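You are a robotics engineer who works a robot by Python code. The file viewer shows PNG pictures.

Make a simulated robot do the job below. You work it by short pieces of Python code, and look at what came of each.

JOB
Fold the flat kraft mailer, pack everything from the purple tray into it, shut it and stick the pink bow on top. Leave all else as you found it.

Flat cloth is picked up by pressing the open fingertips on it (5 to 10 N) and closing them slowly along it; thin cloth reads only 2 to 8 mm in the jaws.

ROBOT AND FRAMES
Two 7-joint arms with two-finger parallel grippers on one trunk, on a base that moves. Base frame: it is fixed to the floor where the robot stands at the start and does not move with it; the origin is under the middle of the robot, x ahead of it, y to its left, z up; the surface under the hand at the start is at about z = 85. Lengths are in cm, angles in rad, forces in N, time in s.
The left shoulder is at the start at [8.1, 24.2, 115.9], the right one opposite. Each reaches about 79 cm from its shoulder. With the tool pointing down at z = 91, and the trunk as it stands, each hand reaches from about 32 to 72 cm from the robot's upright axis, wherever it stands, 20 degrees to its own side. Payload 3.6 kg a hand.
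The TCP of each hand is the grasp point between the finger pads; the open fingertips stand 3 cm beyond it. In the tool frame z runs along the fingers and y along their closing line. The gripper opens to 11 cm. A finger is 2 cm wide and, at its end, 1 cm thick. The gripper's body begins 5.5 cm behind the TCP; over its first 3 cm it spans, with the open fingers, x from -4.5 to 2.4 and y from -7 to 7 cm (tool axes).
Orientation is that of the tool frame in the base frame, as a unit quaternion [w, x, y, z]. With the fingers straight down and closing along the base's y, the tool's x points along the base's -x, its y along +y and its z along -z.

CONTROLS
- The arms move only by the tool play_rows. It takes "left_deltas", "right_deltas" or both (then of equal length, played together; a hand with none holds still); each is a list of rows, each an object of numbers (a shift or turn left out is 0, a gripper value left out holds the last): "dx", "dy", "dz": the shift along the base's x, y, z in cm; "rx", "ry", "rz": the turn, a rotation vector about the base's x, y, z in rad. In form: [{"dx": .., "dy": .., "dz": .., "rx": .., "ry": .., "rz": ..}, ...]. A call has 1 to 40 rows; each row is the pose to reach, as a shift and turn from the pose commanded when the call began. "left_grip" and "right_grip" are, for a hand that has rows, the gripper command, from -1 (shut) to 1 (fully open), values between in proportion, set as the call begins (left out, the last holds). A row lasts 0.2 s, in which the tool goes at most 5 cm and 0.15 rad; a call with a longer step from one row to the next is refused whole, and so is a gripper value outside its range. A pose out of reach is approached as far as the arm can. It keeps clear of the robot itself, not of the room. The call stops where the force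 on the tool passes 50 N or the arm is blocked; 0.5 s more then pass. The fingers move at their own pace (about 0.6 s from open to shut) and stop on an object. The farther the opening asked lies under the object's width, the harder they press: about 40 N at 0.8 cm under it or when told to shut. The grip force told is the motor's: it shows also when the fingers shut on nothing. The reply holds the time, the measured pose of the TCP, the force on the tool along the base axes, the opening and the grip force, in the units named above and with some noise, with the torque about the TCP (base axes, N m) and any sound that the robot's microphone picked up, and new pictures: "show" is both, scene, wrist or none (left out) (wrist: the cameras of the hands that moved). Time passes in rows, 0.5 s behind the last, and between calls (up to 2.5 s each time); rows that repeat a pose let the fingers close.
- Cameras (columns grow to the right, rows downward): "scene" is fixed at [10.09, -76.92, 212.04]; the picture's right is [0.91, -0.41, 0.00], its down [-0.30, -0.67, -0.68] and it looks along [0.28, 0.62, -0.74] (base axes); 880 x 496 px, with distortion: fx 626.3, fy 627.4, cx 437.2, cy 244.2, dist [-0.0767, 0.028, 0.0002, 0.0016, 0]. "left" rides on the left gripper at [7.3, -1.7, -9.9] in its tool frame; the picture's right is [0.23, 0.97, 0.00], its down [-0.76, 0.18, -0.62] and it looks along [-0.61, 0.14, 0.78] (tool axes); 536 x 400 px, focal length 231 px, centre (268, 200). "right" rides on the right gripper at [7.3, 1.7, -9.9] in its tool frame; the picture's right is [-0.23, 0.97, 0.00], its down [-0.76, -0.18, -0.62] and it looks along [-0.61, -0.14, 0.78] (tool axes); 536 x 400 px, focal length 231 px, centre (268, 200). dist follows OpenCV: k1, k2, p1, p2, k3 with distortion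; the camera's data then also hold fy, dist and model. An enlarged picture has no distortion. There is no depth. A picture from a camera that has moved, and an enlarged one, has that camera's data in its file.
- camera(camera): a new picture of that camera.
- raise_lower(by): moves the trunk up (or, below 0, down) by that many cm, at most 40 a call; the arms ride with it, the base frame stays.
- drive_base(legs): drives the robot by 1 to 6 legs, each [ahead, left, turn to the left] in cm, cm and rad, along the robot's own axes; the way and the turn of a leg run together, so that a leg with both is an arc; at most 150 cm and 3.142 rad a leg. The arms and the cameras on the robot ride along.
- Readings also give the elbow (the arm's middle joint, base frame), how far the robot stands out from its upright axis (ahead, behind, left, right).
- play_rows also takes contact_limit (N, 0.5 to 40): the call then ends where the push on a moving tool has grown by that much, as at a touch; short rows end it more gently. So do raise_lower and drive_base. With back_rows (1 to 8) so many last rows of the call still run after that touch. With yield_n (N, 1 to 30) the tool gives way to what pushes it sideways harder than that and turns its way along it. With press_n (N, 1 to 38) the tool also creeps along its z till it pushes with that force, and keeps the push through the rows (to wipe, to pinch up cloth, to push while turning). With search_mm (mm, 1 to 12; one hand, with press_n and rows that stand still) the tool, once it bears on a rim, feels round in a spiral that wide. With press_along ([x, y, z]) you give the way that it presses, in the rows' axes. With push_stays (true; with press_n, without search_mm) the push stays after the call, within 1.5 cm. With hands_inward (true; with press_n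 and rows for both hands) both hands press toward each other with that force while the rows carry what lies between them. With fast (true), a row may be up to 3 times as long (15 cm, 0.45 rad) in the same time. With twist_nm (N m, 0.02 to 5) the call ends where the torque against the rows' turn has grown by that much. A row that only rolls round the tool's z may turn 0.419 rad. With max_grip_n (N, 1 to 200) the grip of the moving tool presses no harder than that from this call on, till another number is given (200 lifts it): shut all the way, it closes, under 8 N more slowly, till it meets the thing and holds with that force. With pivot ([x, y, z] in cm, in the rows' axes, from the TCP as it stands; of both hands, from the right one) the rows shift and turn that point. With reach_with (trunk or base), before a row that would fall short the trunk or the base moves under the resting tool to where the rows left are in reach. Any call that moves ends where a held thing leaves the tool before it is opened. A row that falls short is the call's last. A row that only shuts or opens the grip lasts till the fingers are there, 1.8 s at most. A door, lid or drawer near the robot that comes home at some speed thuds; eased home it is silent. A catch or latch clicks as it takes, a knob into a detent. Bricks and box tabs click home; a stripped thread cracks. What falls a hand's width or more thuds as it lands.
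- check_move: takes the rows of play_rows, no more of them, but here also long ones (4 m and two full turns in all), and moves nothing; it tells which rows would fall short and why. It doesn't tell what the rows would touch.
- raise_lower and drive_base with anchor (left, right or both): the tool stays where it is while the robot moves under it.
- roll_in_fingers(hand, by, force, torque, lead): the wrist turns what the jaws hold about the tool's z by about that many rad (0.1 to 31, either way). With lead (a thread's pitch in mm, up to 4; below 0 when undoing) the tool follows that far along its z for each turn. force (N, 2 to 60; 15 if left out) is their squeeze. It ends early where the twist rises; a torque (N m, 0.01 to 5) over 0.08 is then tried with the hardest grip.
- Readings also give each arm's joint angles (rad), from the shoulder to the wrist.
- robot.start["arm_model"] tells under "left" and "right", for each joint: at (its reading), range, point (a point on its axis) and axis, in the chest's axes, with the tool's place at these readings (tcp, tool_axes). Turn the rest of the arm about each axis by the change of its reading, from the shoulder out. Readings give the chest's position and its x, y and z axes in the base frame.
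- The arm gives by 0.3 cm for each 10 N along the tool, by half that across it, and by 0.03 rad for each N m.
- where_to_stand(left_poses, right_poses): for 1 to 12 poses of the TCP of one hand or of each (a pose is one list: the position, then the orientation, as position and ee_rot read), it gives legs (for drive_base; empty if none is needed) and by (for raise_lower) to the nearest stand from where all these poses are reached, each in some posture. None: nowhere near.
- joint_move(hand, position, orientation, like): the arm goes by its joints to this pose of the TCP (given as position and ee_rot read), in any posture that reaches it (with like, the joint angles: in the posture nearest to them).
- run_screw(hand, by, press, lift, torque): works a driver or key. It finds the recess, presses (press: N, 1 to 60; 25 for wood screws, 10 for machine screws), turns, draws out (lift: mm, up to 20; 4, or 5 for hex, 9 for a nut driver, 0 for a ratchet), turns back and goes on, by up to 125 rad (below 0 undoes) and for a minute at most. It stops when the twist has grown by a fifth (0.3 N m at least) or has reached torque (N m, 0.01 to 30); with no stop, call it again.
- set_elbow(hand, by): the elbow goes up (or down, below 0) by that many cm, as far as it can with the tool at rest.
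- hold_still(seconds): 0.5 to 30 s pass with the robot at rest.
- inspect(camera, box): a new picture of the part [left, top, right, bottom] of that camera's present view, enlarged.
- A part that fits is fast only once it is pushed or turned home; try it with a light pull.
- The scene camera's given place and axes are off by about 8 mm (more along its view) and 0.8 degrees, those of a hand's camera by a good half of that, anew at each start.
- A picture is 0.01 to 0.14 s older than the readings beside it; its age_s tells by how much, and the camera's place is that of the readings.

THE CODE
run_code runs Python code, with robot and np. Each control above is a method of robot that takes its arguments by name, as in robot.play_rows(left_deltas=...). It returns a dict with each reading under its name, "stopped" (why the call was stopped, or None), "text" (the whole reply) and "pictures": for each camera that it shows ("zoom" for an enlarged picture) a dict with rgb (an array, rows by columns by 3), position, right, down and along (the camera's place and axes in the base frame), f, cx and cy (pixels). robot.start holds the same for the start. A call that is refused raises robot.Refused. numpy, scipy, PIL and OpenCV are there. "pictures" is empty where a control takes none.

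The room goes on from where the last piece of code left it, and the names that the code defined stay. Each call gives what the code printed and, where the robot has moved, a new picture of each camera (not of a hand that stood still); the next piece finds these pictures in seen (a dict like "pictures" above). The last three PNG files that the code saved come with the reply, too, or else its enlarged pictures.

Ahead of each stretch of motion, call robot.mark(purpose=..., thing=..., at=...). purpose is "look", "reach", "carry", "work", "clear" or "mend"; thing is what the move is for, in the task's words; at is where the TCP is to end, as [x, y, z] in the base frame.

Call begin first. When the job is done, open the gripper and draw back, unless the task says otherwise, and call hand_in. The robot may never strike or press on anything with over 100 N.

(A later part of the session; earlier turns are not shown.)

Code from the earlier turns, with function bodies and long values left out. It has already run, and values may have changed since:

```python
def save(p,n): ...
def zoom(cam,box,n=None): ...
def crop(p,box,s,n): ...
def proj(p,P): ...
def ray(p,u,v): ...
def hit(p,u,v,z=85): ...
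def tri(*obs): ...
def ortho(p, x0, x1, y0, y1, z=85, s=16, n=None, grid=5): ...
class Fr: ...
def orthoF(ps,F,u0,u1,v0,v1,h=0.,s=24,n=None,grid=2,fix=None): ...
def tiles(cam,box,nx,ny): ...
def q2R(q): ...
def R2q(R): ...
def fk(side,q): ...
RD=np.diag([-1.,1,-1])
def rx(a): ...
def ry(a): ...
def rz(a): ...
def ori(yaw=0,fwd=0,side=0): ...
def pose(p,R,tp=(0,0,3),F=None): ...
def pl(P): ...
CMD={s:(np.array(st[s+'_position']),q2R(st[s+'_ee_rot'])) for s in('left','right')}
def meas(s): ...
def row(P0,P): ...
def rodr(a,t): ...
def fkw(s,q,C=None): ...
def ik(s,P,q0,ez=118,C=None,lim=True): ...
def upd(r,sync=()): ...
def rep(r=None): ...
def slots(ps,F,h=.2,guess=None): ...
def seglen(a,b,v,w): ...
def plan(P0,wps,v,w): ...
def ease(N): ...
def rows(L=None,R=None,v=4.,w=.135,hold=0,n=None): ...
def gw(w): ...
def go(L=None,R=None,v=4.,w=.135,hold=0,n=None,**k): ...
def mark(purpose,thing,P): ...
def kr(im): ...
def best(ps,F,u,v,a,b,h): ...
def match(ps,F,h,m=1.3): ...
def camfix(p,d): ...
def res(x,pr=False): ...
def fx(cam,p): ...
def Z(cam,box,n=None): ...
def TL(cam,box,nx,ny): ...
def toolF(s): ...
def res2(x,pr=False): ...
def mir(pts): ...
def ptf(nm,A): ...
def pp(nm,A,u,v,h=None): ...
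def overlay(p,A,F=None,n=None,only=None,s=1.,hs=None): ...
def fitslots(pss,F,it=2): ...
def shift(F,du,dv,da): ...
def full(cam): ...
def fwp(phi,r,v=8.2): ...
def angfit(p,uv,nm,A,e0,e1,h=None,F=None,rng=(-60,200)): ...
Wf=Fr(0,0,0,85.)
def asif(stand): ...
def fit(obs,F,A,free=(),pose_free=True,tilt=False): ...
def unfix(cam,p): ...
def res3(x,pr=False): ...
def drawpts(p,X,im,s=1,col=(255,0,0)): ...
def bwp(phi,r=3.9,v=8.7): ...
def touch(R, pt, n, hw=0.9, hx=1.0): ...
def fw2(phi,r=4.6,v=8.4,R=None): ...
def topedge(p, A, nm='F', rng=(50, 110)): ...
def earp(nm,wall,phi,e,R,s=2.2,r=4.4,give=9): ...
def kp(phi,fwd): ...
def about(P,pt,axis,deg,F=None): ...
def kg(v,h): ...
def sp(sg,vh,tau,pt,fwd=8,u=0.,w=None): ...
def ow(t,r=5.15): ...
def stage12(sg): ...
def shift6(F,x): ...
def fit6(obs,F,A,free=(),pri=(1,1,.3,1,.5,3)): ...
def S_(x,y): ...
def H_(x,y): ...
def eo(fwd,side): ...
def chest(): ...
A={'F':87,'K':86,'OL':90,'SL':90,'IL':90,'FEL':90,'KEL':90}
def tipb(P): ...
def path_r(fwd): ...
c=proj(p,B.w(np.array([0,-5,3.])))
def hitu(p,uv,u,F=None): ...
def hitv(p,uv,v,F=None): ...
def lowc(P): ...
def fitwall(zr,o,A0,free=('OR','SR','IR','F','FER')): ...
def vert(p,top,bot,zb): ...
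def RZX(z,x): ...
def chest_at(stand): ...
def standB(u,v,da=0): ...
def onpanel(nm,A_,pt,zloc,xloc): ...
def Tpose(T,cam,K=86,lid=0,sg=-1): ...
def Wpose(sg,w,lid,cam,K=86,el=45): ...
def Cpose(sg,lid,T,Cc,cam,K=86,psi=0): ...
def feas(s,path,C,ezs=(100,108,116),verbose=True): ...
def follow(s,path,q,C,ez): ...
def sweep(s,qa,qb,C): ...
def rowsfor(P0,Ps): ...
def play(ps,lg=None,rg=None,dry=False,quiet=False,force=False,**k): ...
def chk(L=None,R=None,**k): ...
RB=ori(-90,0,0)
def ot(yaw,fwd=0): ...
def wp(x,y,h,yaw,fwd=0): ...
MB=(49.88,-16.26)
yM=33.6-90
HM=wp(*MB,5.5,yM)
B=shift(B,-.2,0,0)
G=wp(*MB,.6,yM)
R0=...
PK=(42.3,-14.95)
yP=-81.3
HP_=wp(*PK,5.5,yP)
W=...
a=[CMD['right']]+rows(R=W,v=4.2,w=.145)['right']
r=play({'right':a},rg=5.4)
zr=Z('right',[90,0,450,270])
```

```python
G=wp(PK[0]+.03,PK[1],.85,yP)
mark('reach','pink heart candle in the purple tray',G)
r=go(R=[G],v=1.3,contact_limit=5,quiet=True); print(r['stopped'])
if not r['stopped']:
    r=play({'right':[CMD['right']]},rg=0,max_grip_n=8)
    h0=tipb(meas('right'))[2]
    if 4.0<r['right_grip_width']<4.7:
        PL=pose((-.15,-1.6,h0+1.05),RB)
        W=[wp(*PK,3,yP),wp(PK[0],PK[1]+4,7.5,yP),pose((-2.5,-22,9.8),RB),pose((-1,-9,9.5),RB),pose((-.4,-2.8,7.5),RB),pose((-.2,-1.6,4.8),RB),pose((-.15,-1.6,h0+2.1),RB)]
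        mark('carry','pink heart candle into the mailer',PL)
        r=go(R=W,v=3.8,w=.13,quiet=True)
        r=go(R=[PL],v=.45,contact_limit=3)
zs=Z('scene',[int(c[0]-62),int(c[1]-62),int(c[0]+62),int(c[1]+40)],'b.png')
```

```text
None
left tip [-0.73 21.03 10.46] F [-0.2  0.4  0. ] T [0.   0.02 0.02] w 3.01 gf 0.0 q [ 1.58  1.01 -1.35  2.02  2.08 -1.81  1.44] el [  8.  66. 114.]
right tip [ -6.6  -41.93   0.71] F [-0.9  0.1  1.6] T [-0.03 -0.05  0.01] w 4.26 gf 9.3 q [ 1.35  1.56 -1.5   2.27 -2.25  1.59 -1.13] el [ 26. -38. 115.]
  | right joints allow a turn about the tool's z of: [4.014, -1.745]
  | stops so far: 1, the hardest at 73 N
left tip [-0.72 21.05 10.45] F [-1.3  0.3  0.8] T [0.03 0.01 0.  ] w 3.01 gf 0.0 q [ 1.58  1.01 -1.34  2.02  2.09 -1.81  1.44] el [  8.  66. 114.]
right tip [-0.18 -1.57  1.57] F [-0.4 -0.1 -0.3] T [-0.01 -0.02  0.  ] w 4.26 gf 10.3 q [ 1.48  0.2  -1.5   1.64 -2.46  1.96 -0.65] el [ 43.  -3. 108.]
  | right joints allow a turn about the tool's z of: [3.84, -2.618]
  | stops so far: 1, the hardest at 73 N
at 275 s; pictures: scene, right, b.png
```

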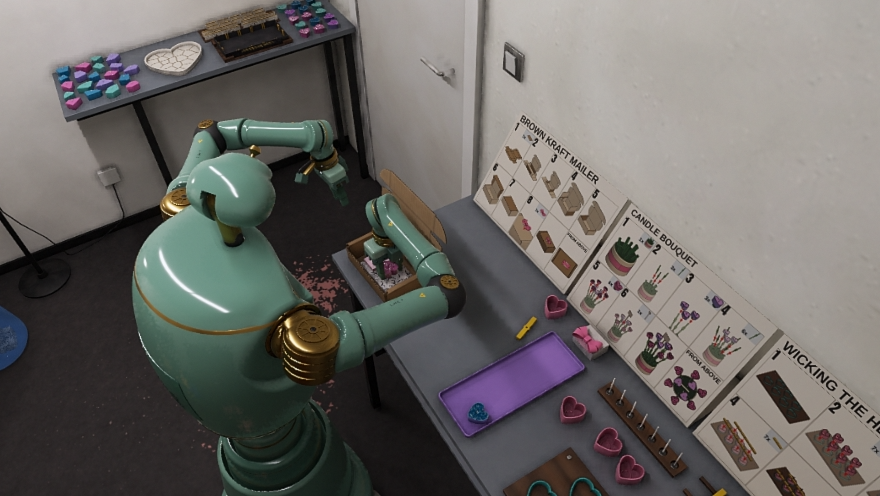

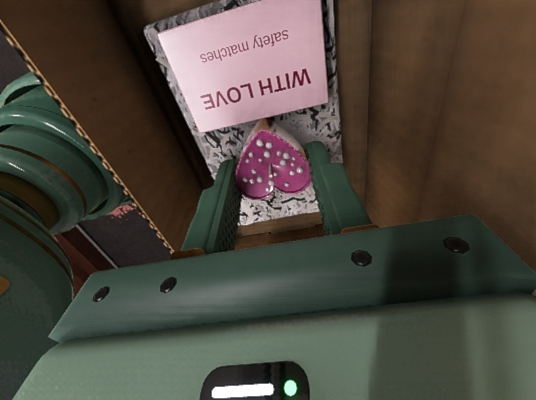

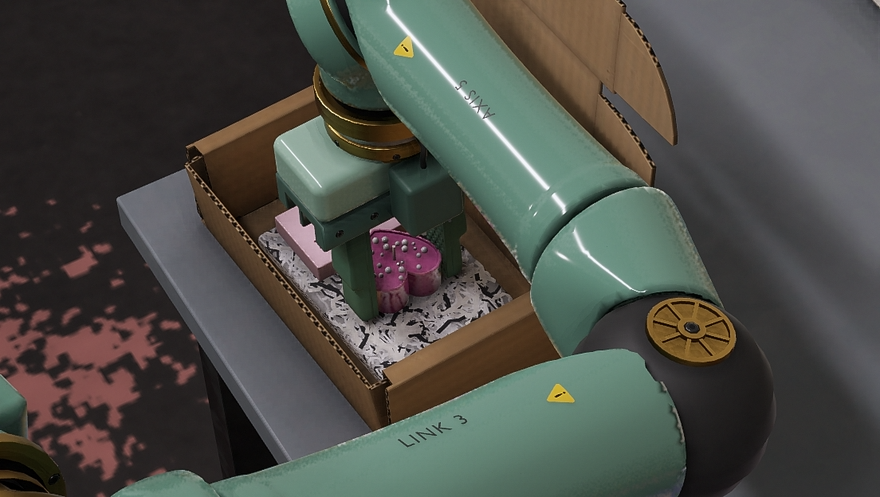

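```python
BL=(43.38,-19.72); yB=-224
HB=wp(*BL,5.5,yB)
W=[pose((-.15,-1.6,4.5),RB),pose((-.5,-3,8),RB),pose((-1.5,-10,9.8),ori(-95,0,0)),pose((-3,-22,10),ori(-135,0,0)),pose((-5,-35,9),ori(-190,0,0)),wp(BL[0],BL[1]+1.5,6.8,yB+6),HB]
mark('reach','blue heart candle in the purple tray',HB)
a=[CMD['right']]+rows(R=W,v=4.2,w=.147)['right']
r=play({'right':a},rg=5.1)
zr=Z('right',[90,0,450,270])
im=orthoF(zr,Wf,36,49,-26,-12,h=2.35,s=45,n='a.png',grid=1)
zs=Z('scene',[int(c[0]-62),int(c[1]-62),int(c[0]+62),int(c[1]+40)],'b.png')
```

```text
left tip [-0.72 21.03 10.46] F [0.2 0.6 0.7] T [-0.02  0.02 -0.04] w 3.01 gf 0.1 q [ 1.58  1.01 -1.34  2.02  2.09 -1.81  1.44] el [  8.  66. 114.]
right tip [ -6.47 -46.68   5.47] F [-0.2  0.   0. ] T [-0.   -0.01  0.01] w 5.13 gf 0.0 q [ 0.97  1.72 -1.    2.23 -2.09  1.62  1.16] el [ 23. -39. 119.]
  | right joints allow a turn about the tool's z of: [1.745, -4.189]
  | stops so far: 1, the hardest at 73 N
at 281 s; pictures: scene, right, a.png, b.png
```

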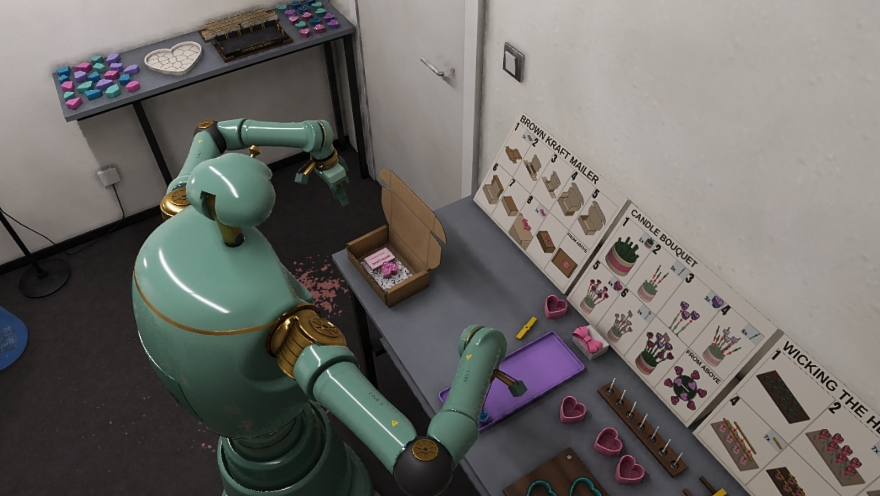

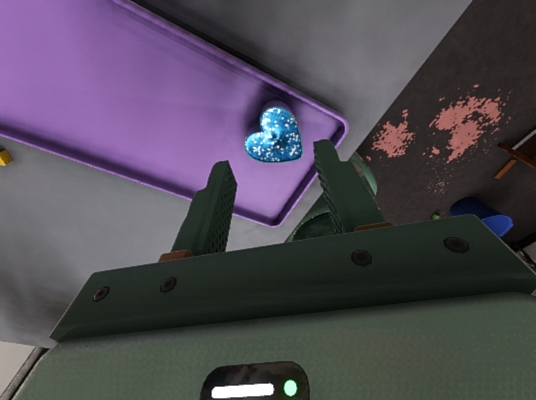

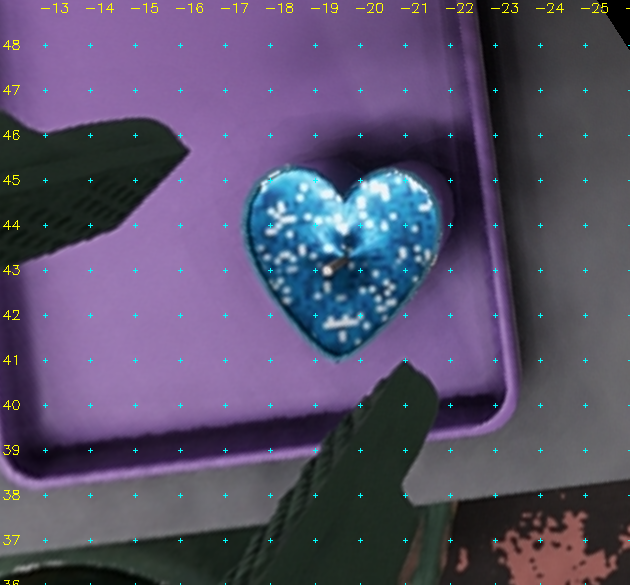

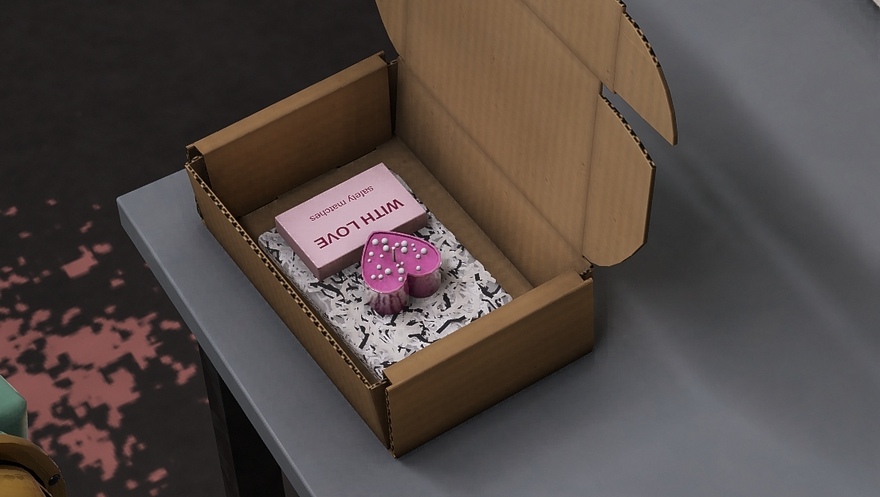

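```python
BL=(43.35,-19.65)
G=wp(*BL,1.0,yB)
mark('reach','blue heart candle in the purple tray',G)
r=go(R=[G],v=1.3,contact_limit=5,quiet=True); print(r['stopped'])
if not r['stopped']:
    r=play({'right':[CMD['right']]},rg=0,max_grip_n=8)
    h0=tipb(meas('right'))[2]
    if 3.7<r['right_grip_width']<4.5:
        RB2=ori(-270,0,0)
        PL=pose((-1.7,-5.3,h0+1.0),RB2)
        W=[wp(*BL,3,yB),wp(BL[0],BL[1]+4,7.5,yB-5),pose((-3.5,-24,10),ori(-260,0,0)),pose((-2,-12,9.8),RB2),pose((-1.7,-6.3,7.8),RB2),pose((-1.7,-5.3,5),RB2),pose((-1.7,-5.3,h0+2.3),RB2)]
        mark('carry','blue heart candle into the mailer',PL)
        r=go(R=W,v=3.8,w=.13,quiet=True)
zs=Z('scene',[int(c[0]-62),int(c[1]-62),int(c[0]+62),int(c[1]+40)],'b.png')
zr=Z('right',[90,0,450,270],'a.png'); rep()
```

```text
None
left tip [-0.72 21.04 10.45] F [ 0.4 -0.2  0. ] T [-0.02  0.01  0.  ] w 3.01 gf 0.0 q [ 1.58  1.01 -1.34  2.02  2.09 -1.81  1.44] el [  7.  66. 114.]
right tip [ -6.36 -46.77   0.89] F [0.4 0.1 0.7] T [ 0.01 -0.02  0.  ] w 4.15 gf 8.0 q [ 0.9   1.68 -1.09  2.2  -2.14  1.46  1.24] el [ 24. -39. 118.]
  | right joints allow a turn about the tool's z of: [1.745, -4.189]
  | stops so far: 1, the hardest at 73 N
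left tip [-0.72 21.05 10.45] F [-0.3  0.1  0. ] T [0.01 0.01 0.  ] w 3.01 gf 0.0 q [ 1.58  1.01 -1.35  2.02  2.08 -1.81  1.44] el [  7.  66. 114.]
right tip [-1.71 -5.18  3.06] F [-0.3 -0.4 -0.5] T [ 0.   -0.03  0.02] w 4.15 gf 8.0 q [ 1.42  0.31 -1.4   1.83 -2.58  2.11  2.44] el [ 43.  -7. 107.]
  | right joints allow a turn about the tool's z of: [0.698, -5.76]
  | stops so far: 1, the hardest at 73 N
at 287 s; pictures: scene, right, b.png, a.png
```

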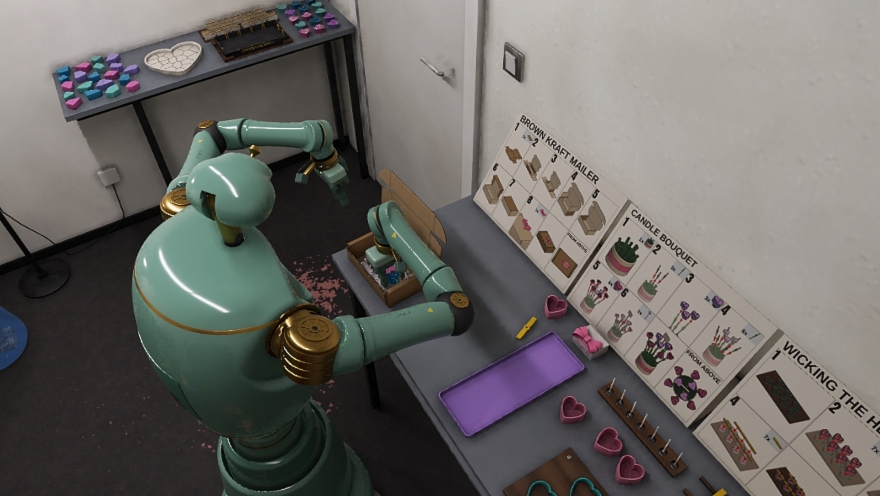

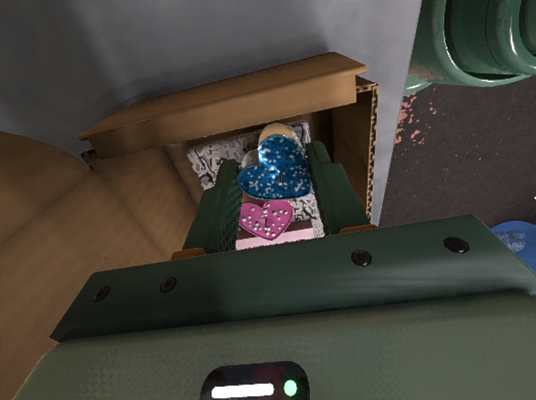

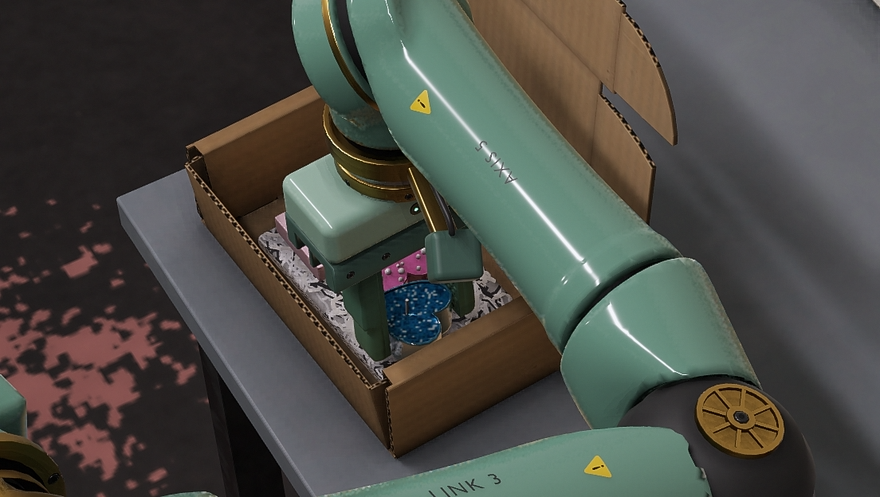

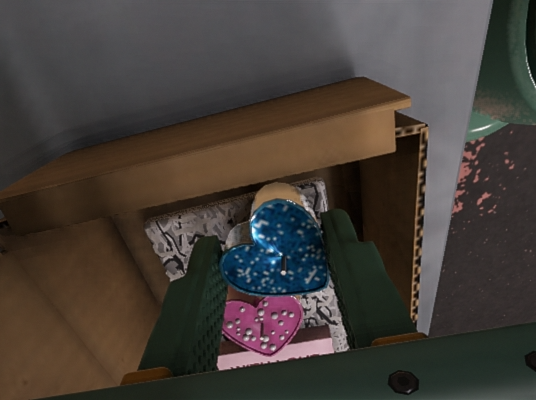

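```python
PL=pose((-1.7,-4.8,h0+.95),RB2)
mark('carry','blue heart candle into the mailer',PL)
r=go(R=[pose((-1.7,-4.8,h0+1.7),RB2),PL],v=.45,contact_limit=3)
zr=Z('right',[90,0,450,270],'a.png')
```

```text
left tip [-0.72 21.05 10.45] F [ 0.1  0.1 -0.2] T [-0.    0.03  0.01] w 3.01 gf 0.1 q [ 1.58  1.01 -1.35  2.02  2.08 -1.81  1.44] el [  7.  66. 114.]
right tip [-1.71 -4.74  1.78] F [-0.4 -0.1  0.8] T [0.01 0.03 0.01] w 4.15 gf 8.4 q [ 1.39  0.3  -1.41  1.8  -2.6   2.09  2.45] el [ 43.  -6. 106.]
  | right joints allow a turn about the tool's z of: [0.698, -5.76]
  | stops so far: 1, the hardest at 73 N
at 289 s; pictures: scene, right, a.png
```

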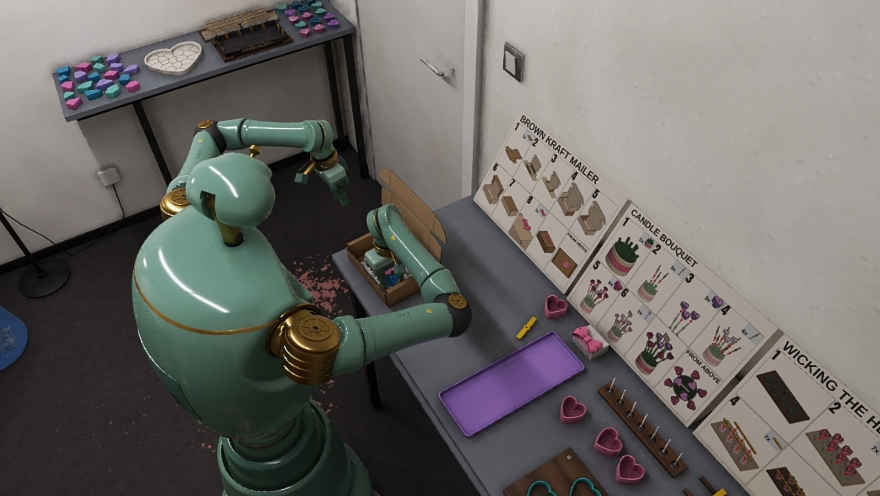

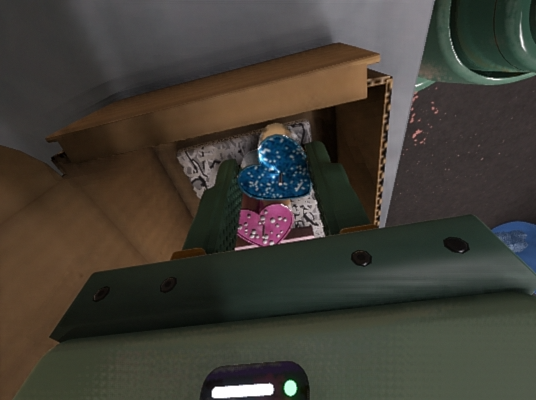

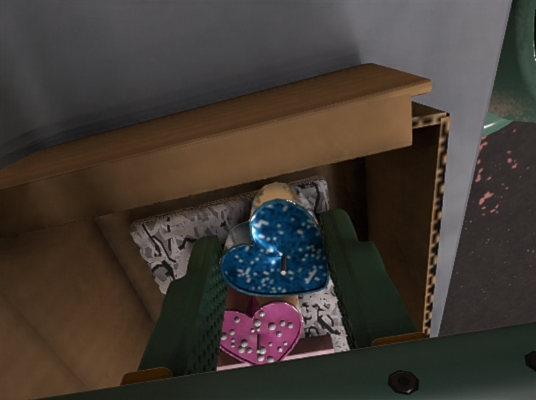

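```python
def Tp(T,v=-7.2,a=4.6,K=84,lid=0):
    return onpanel('T',{'K':K,'lid':lid,'T':T},(24.63+a,v),(0,1,0),(-1,0,0))
PRE=Tp(0,-15.3); print(tipb(PRE),(PRE[1].T@B.R).round(2))
def Rs(side): return rx(side)@ori(-270,0,0)
W=[pose((-1.7,-4.9,5),RB2),pose((-1.7,-7,9.5),Rs(3)),pose((-1,-12,15),Rs(33)),pose((2,-17,20),Rs(64)),pose((7.3,-16.8,22.8),Rs(86)),PRE]
RLh=ori(0,14,0)
LH=[pose((-2.6,13,10),ori(0,12,-2)),pose((-3.0,9.9,8.2),RLh),pose((-2.4,9.7,5.5),RLh),pose((-1.9,9.7,3.0),RLh)]
print(chk(R=W+[Tp(0)]+[Tp(T) for T in range(20,161,20)]))
a=[CMD['right']]+rows(R=W,v=3.5,w=.14)['right']; b=rows(L=LH[:2],v=2.5)['left']; print(len(a),len(b))
b=[CMD['left']]*(len(a)-len(b))+b
play({'left':b,'right':a},dry=True)
```

```text
[  8.6  -15.3   23.06] [[-0.1  -0.   -0.99]
 [-0.99  0.    0.1 ]
 [ 0.    1.    0.  ]]
every row is in reach
17 6
17 rows: every row is in reach
at 289 s; pictures: scene
```

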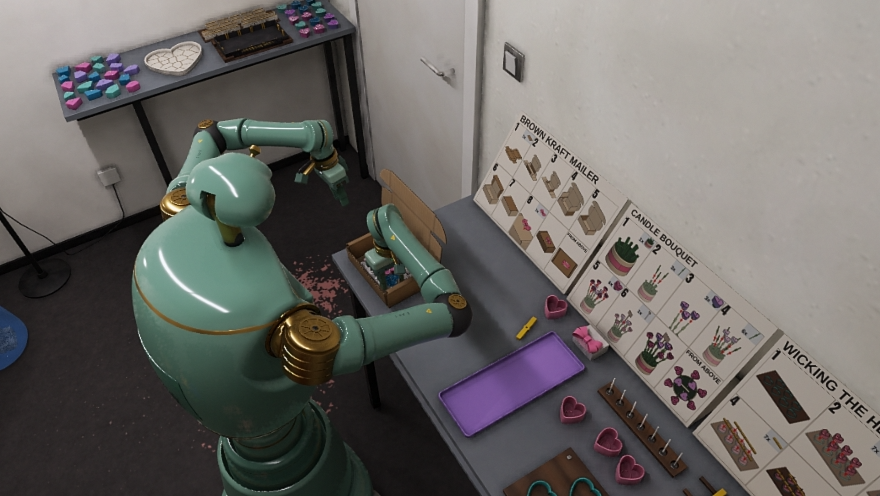

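```python
mark('reach','front flap of the mailer lid',PRE)
r=play({'left':b,'right':a},rg=4.9)
zs=Z('scene',[int(c[0]-62),int(c[1]-122),int(c[0]+82),int(c[1]+40)],'b.png')
pr=full('right'); pl_=full('left')
overlay(pr,A,n='a.png',only=['K','lid','T','CR','WR','OR','SR'],hs=((.15,(0,255,255)),),s=1.6)
overlay(pl_,A,n='c.png',only=['F','SL','OL','IL'],hs=((0,(0,255,255)),),s=1.6);
```

```text
left tip [-2.82 10.15  8.18] F [ 0.5  0.5 -0.6] T [-0.01  0.   -0.03] w 3.01 gf 0.1 q [ 1.65  0.69 -1.52  2.19  1.88 -1.88  1.97] el [ 16.  61. 114.]
right tip [  8.47 -15.31  22.89] F [-0.8  0.4 -0.5] T [-0.02 -0.01 -0.02] w 4.85 gf 0.0 q [ 0.7   0.6  -0.18  1.73 -1.48  1.45  1.84] el [ 34. -21.  95.]
  | left joints allow a turn about the tool's z of: [5.411, -1.047]
  | right joints allow a turn about the tool's z of: [1.222, -4.712]
  | stops so far: 1, the hardest at 73 N
at 293 s; pictures: scene, right, left, b.png, a.png, c.png
```

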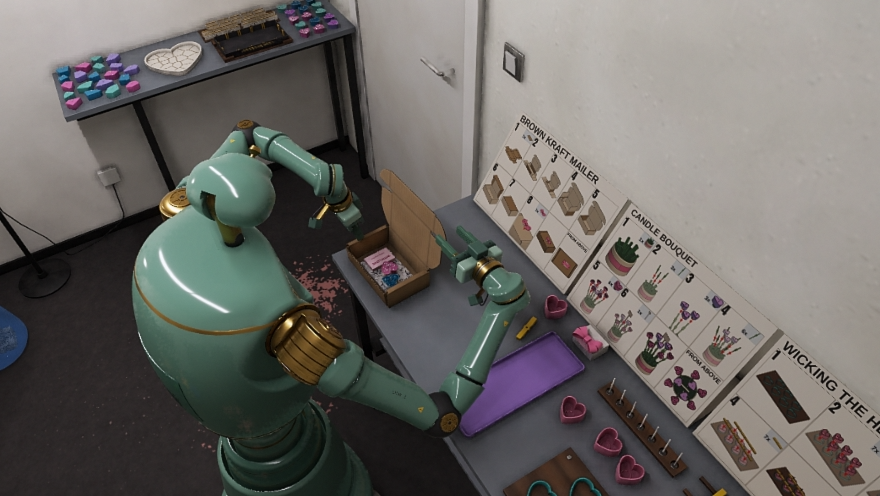

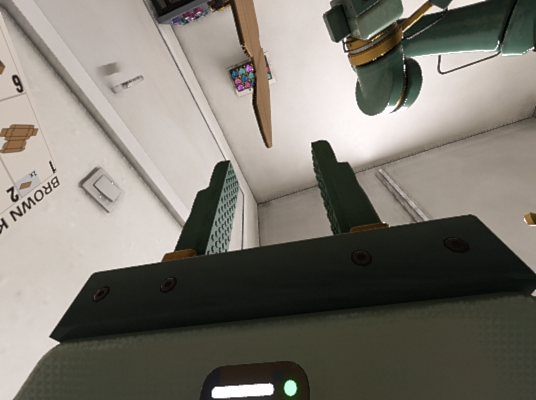

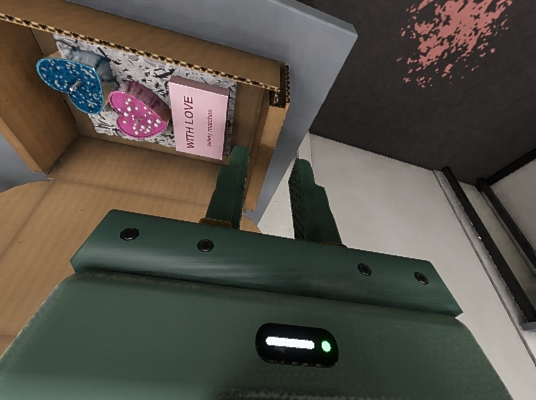

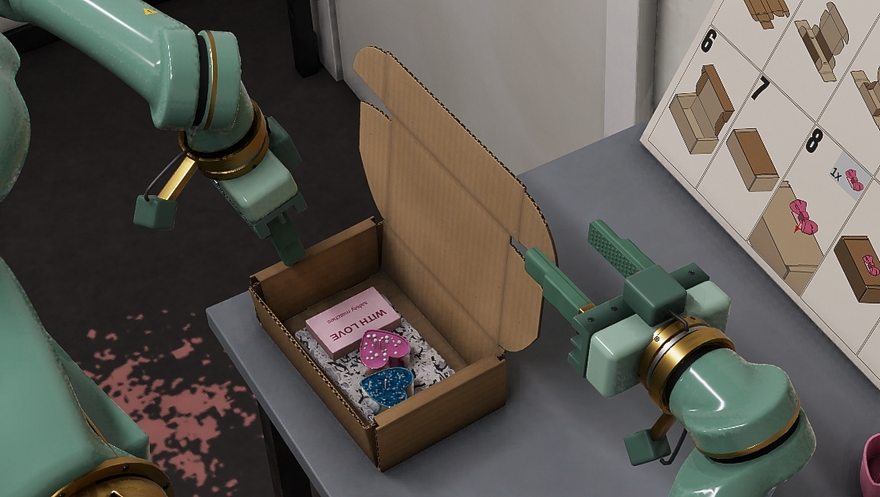

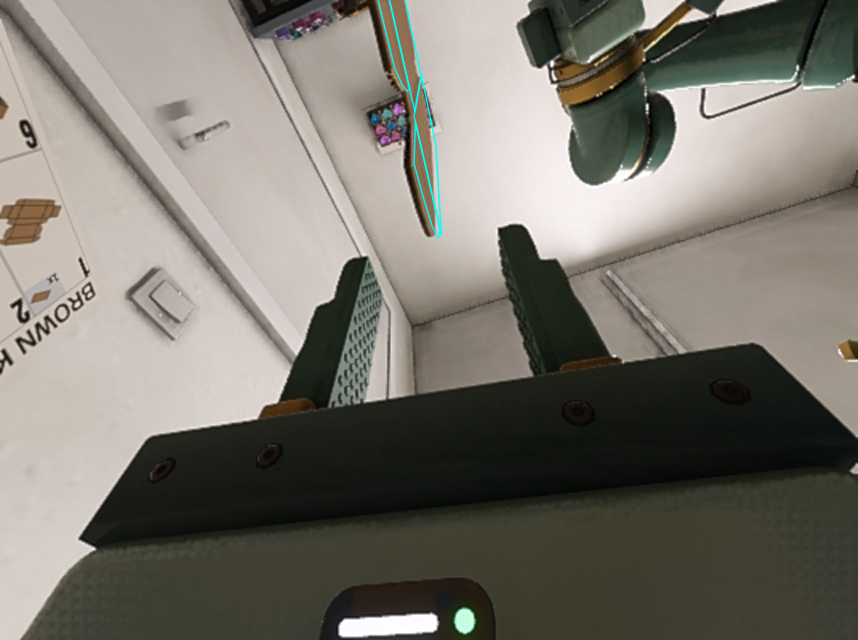

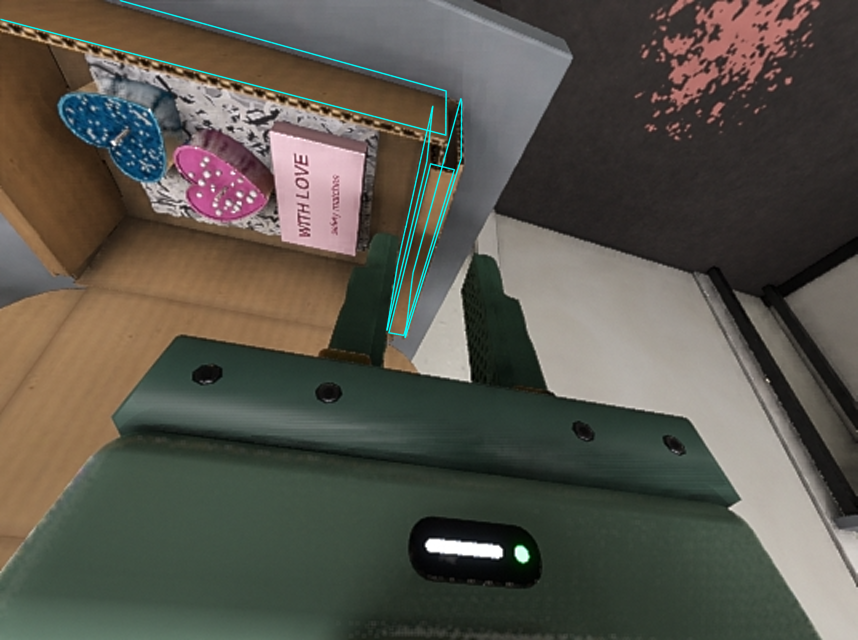

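```python
a=rows(R=[Tp(0)],v=2.2)['right']; b=rows(L=LH[2:],v=1.5,n=len(a))['left']; a+= [a[-1]]*(len(b)-len(a))
mark('reach','front flap of the mailer lid',Tp(0))
r=play({'left':b,'right':a},rg=2.4,lg=2.6,quiet=True)
r=play({'left':[CMD['left']],'right':[CMD['right']]},rg=0,lg=0,max_grip_n=38)
zs=Z('scene',[int(c[0]-62),int(c[1]-122),int(c[0]+82),int(c[1]+40)],'b.png')
overlay(zs,A,n='a.png',only=['K','lid','T','CR','WR','CL'],hs=((.3,(0,255,255)),));
```

```text
left tip [-1.9   9.75  2.94] F [-0.4  0.3  0. ] T [-0.08  0.03 -0.01] w 1.23 gf 40.6 q [ 1.52  0.66 -1.55  2.12  1.7  -1.81  1.9 ] el [ 16.  61. 110.]
right tip [ 8.39 -7.19 22.88] F [0.6 0.4 1.5] T [ 0.07 -0.01 -0.06] w 0.24 gf 40.0 q [ 0.77  0.46 -0.32  1.75 -1.59  1.3   1.97] el [ 35. -16.  94.]
  | left joints allow a turn about the tool's z of: [4.887, -1.047]
  | right joints allow a turn about the tool's z of: [1.047, -4.887]
  | stops so far: 1, the hardest at 73 N
at 295 s; pictures: scene, right, left, b.png, a.png
```

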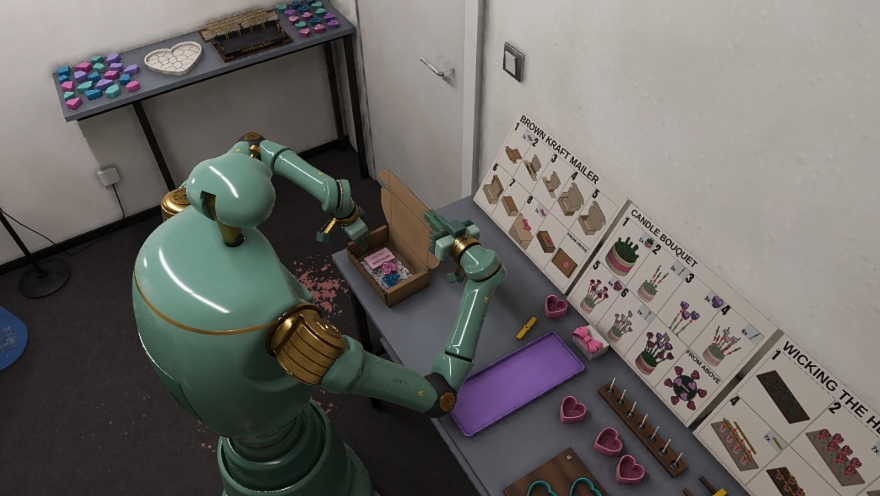

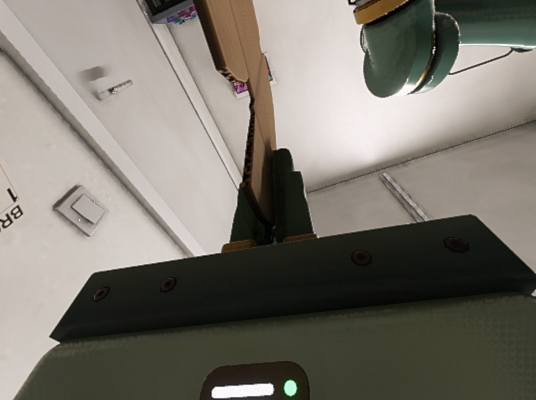

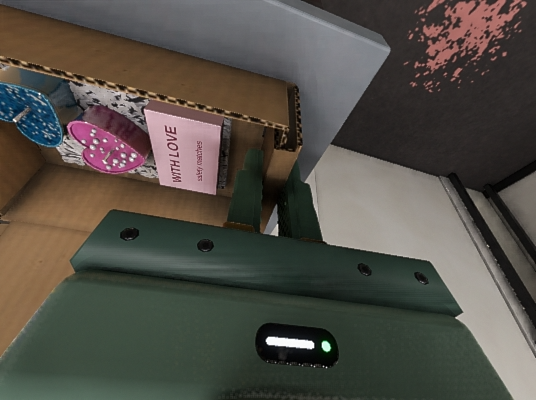

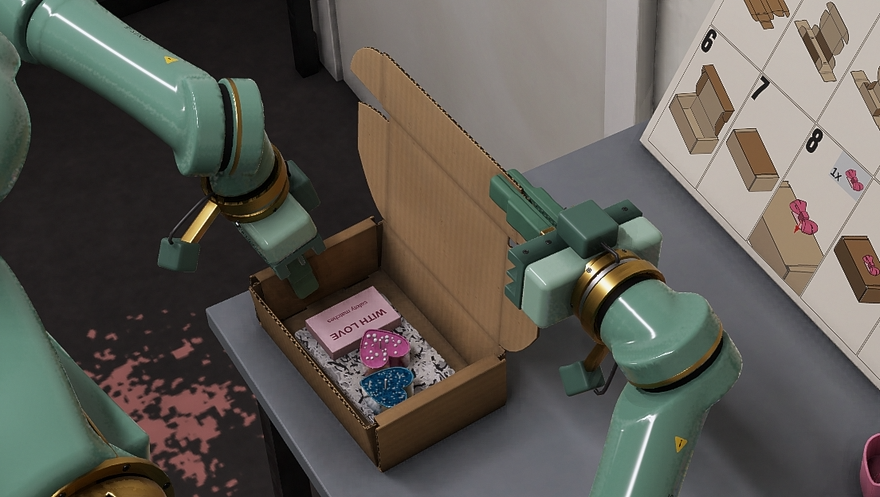

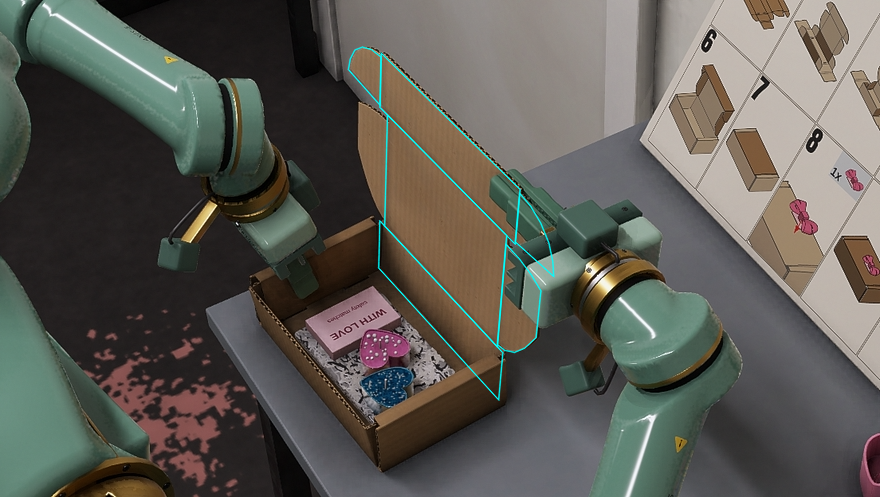

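```python
mark('work','front flap of the mailer lid',Tp(156))
r=upd(robot.set_elbow(hand='right',by=9)); rep(r)
P0=CMD['right']; off=tipb(P0)-tipb(meas('right')); print(off)
cr=np.array([8.0,0,18.49])+np.array([off[0],0,off[2]])
TR=[about(P0,cr,(0,-1,0),T) for T in np.arange(13,157,13)]
print([tipb(P) for P in TR[::3]])
r=go(R=TR[:7],v=1.0,w=.14,contact_limit=12)
zs=Z('scene',[int(c[0]-62),int(c[1]-122),int(c[0]+82),int(c[1]+40)],'b.png')
```

```text
left tip [-1.93  9.7   2.91] F [-0.9  0.8 -0.4] T [-0.16  0.01  0.02] w 1.22 gf 39.8 q [ 1.52  0.66 -1.55  2.12  1.7  -1.81  1.9 ] el [ 16.  61. 110.]
right tip [ 8.38 -7.16 22.93] F [-0.6 -0.8  0.2] T [ 0.42 -0.01  0.01] w 0.24 gf 39.5 q [ 1.06  0.8  -0.89  1.75 -0.88  0.84  1.77] el [ 39. -23. 103.]
  | stops so far: 1, the hardest at 73 N
[ 0.22 -0.04  0.13]
[array([ 7.59, -7.2 , 23.03]), array([ 4.95, -7.2 , 21.65]), array([ 3.77, -7.2 , 18.92]), array([ 4.57, -7.2 , 16.05])]
left tip [-1.96  9.77  2.96] F [ 2.5 -0.6 -0.6] T [-0.17  0.22 -0.02] w 1.22 gf 40.1 q [ 1.52  0.66 -1.56  2.13  1.7  -1.82  1.91] el [ 16.  61. 110.]
right tip [ 3.59 -7.15 18.83] F [-0.7 -0.4  2.8] T [0.02 0.07 0.36] w 0.24 gf 40.1 q [ 0.75  0.76 -0.65  1.91 -1.14  0.89  0.26] el [ 34. -24.  98.]
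  | right joints allow a turn about the tool's z of: [4.363, -3.316]
  | stops so far: 1, the hardest at 73 N
at 300 s; pictures: scene, right, b.png
```

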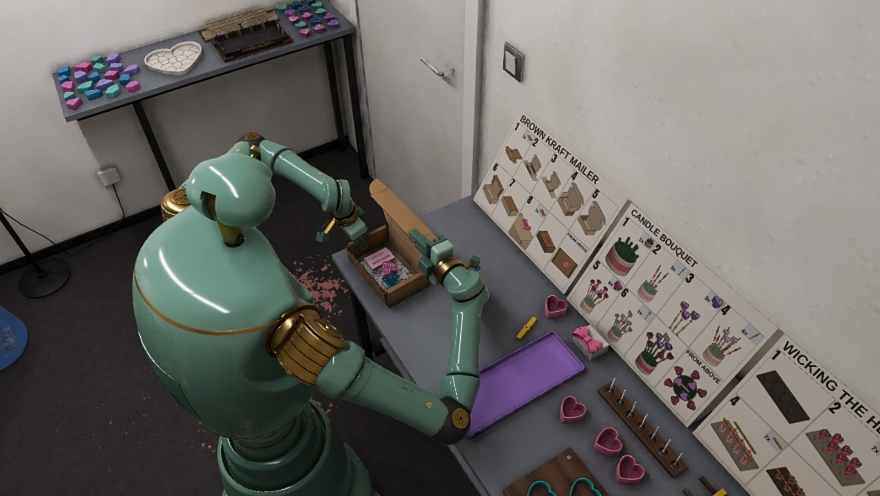

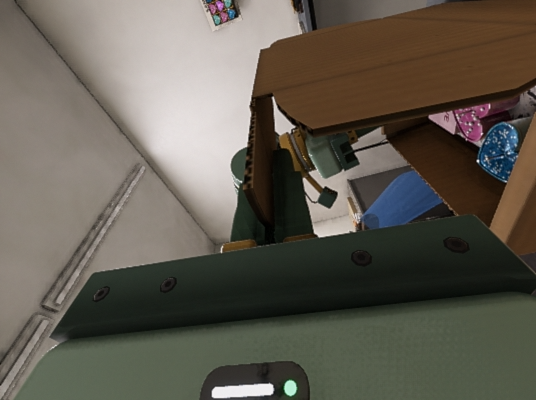

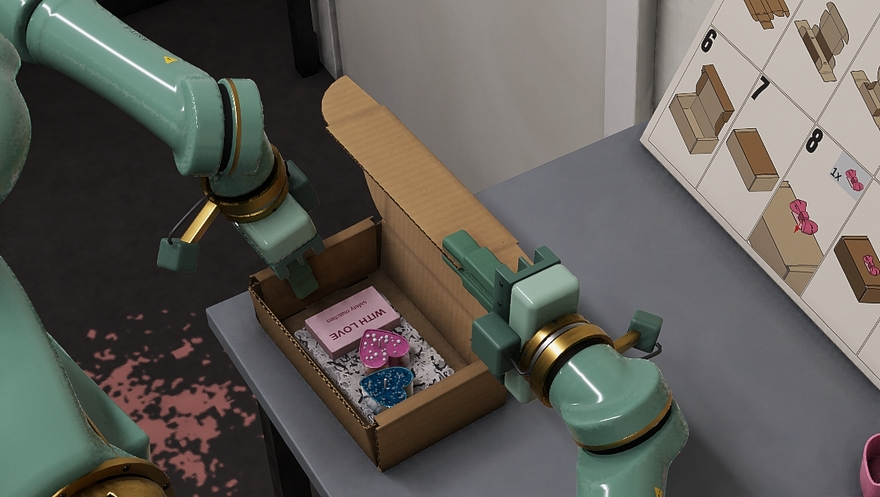

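```python
r=go(R=TR[7:],v=1.0,w=.14,hold=3,contact_limit=12)
zs=Z('scene',[int(c[0]-62),int(c[1]-122),int(c[0]+82),int(c[1]+40)],'b.png')
```

```text
left tip [-1.81  9.71  3.08] F [ 1.1 -0.9  0. ] T [-0.12  0.11  0.07] w 1.22 gf 40.0 q [ 1.52  0.66 -1.56  2.13  1.7  -1.82  1.91] el [ 16.  61. 110.]
right tip [ 5.8  -7.17 14.54] F [-1.1 -0.7  3.6] T [-0.28  0.11  0.2 ] w 0.21 gf 39.6 q [ 0.67  0.64 -0.56  1.75 -1.27  1.04 -0.99] el [ 33. -21.  94.]
  | right joints allow a turn about the tool's z of: [5.411, -1.92]
  | stops so far: 1, the hardest at 73 N
at 303 s; pictures: scene, right, b.png
```

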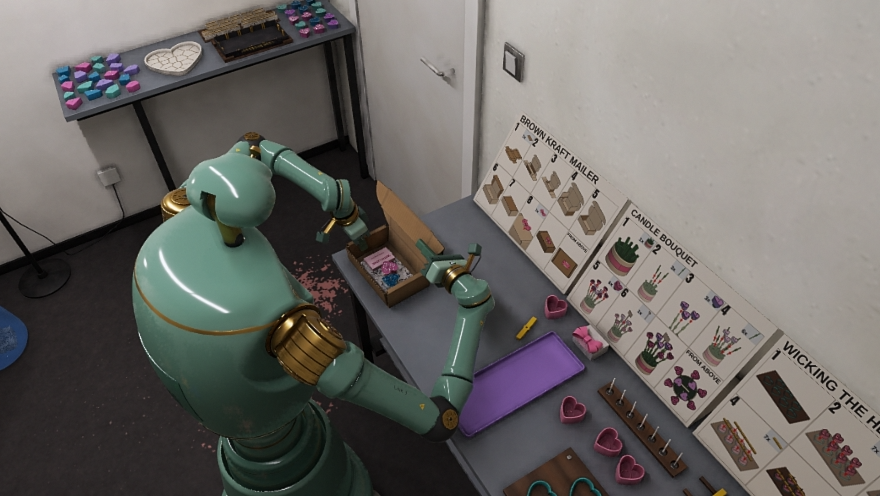

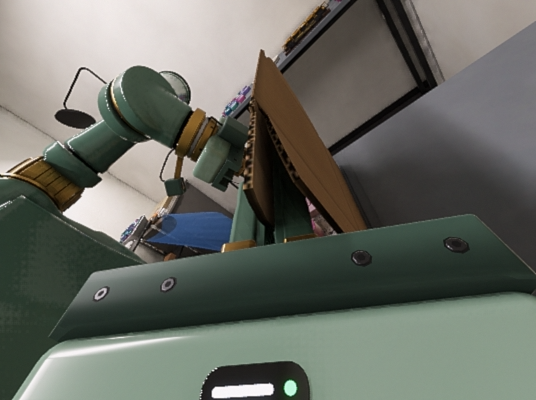

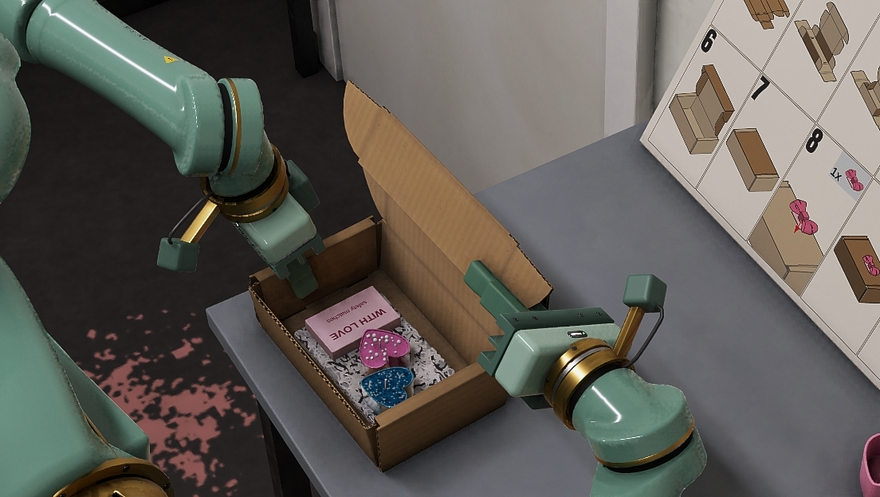

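```python
mark('work','front flap of the mailer lid',TR[6])
r=go(R=TR[6:-1][::-1],v=1.2,w=.145)
Pq=CMD['right']; OUT=(Pq[0]+B.R@np.array([-1,-13,.5]),Pq[1])
mark('clear','front flap of the mailer lid',OUT)
a=[Pq]+rows(R=[(Pq[0]+B.R@np.array([0,-8,0]),Pq[1]),OUT],v=3.5)['right']
r=play({'right':a},rg=2.6)
zs=Z('scene',[int(c[0]-62),int(c[1]-122),int(c[0]+82),int(c[1]+40)],'b.png')
A['T']=86
overlay(zs,A,n='a.png',only=['K','lid','T','CR','WR','CL','OR','F'],hs=((0,(0,255,255)),));
```

```text
left tip [-1.92  9.84  2.95] F [-0.1 -0.1  0.4] T [-0.1   0.08 -0.19] w 1.22 gf 40.1 q [ 1.52  0.67 -1.56  2.13  1.7  -1.81  1.9 ] el [ 17.  60. 110.]
right tip [ 3.68 -7.25 18.84] F [-0.8 -0.3  1.8] T [ 0.06 -0.04  0.26] w 0.23 gf 39.8 q [ 0.74  0.76 -0.65  1.91 -1.15  0.88  0.27] el [ 34. -24.  97.]
  | right joints allow a turn about the tool's z of: [4.363, -3.316]
  | stops so far: 1, the hardest at 73 N
left tip [-1.91  9.81  2.93] F [0.3 0.3 0. ] T [-0.15  0.06 -0.05] w 1.22 gf 39.6 q [ 1.52  0.67 -1.56  2.13  1.7  -1.81  1.9 ] el [ 17.  60. 110.]
right tip [  2.65 -20.28  19.35] F [-0.1 -0.9  0.1] T [ 0.   -0.04  0.  ] w 2.64 gf 0.0 q [ 0.48  1.04 -0.35  1.9  -0.9   1.16 -0.04] el [ 29. -32. 101.]
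  | right joints allow a turn about the tool's z of: [3.491, -3.142]
  | stops so far: 1, the hardest at 73 N
at 307 s; pictures: scene, right, b.png, a.png
```

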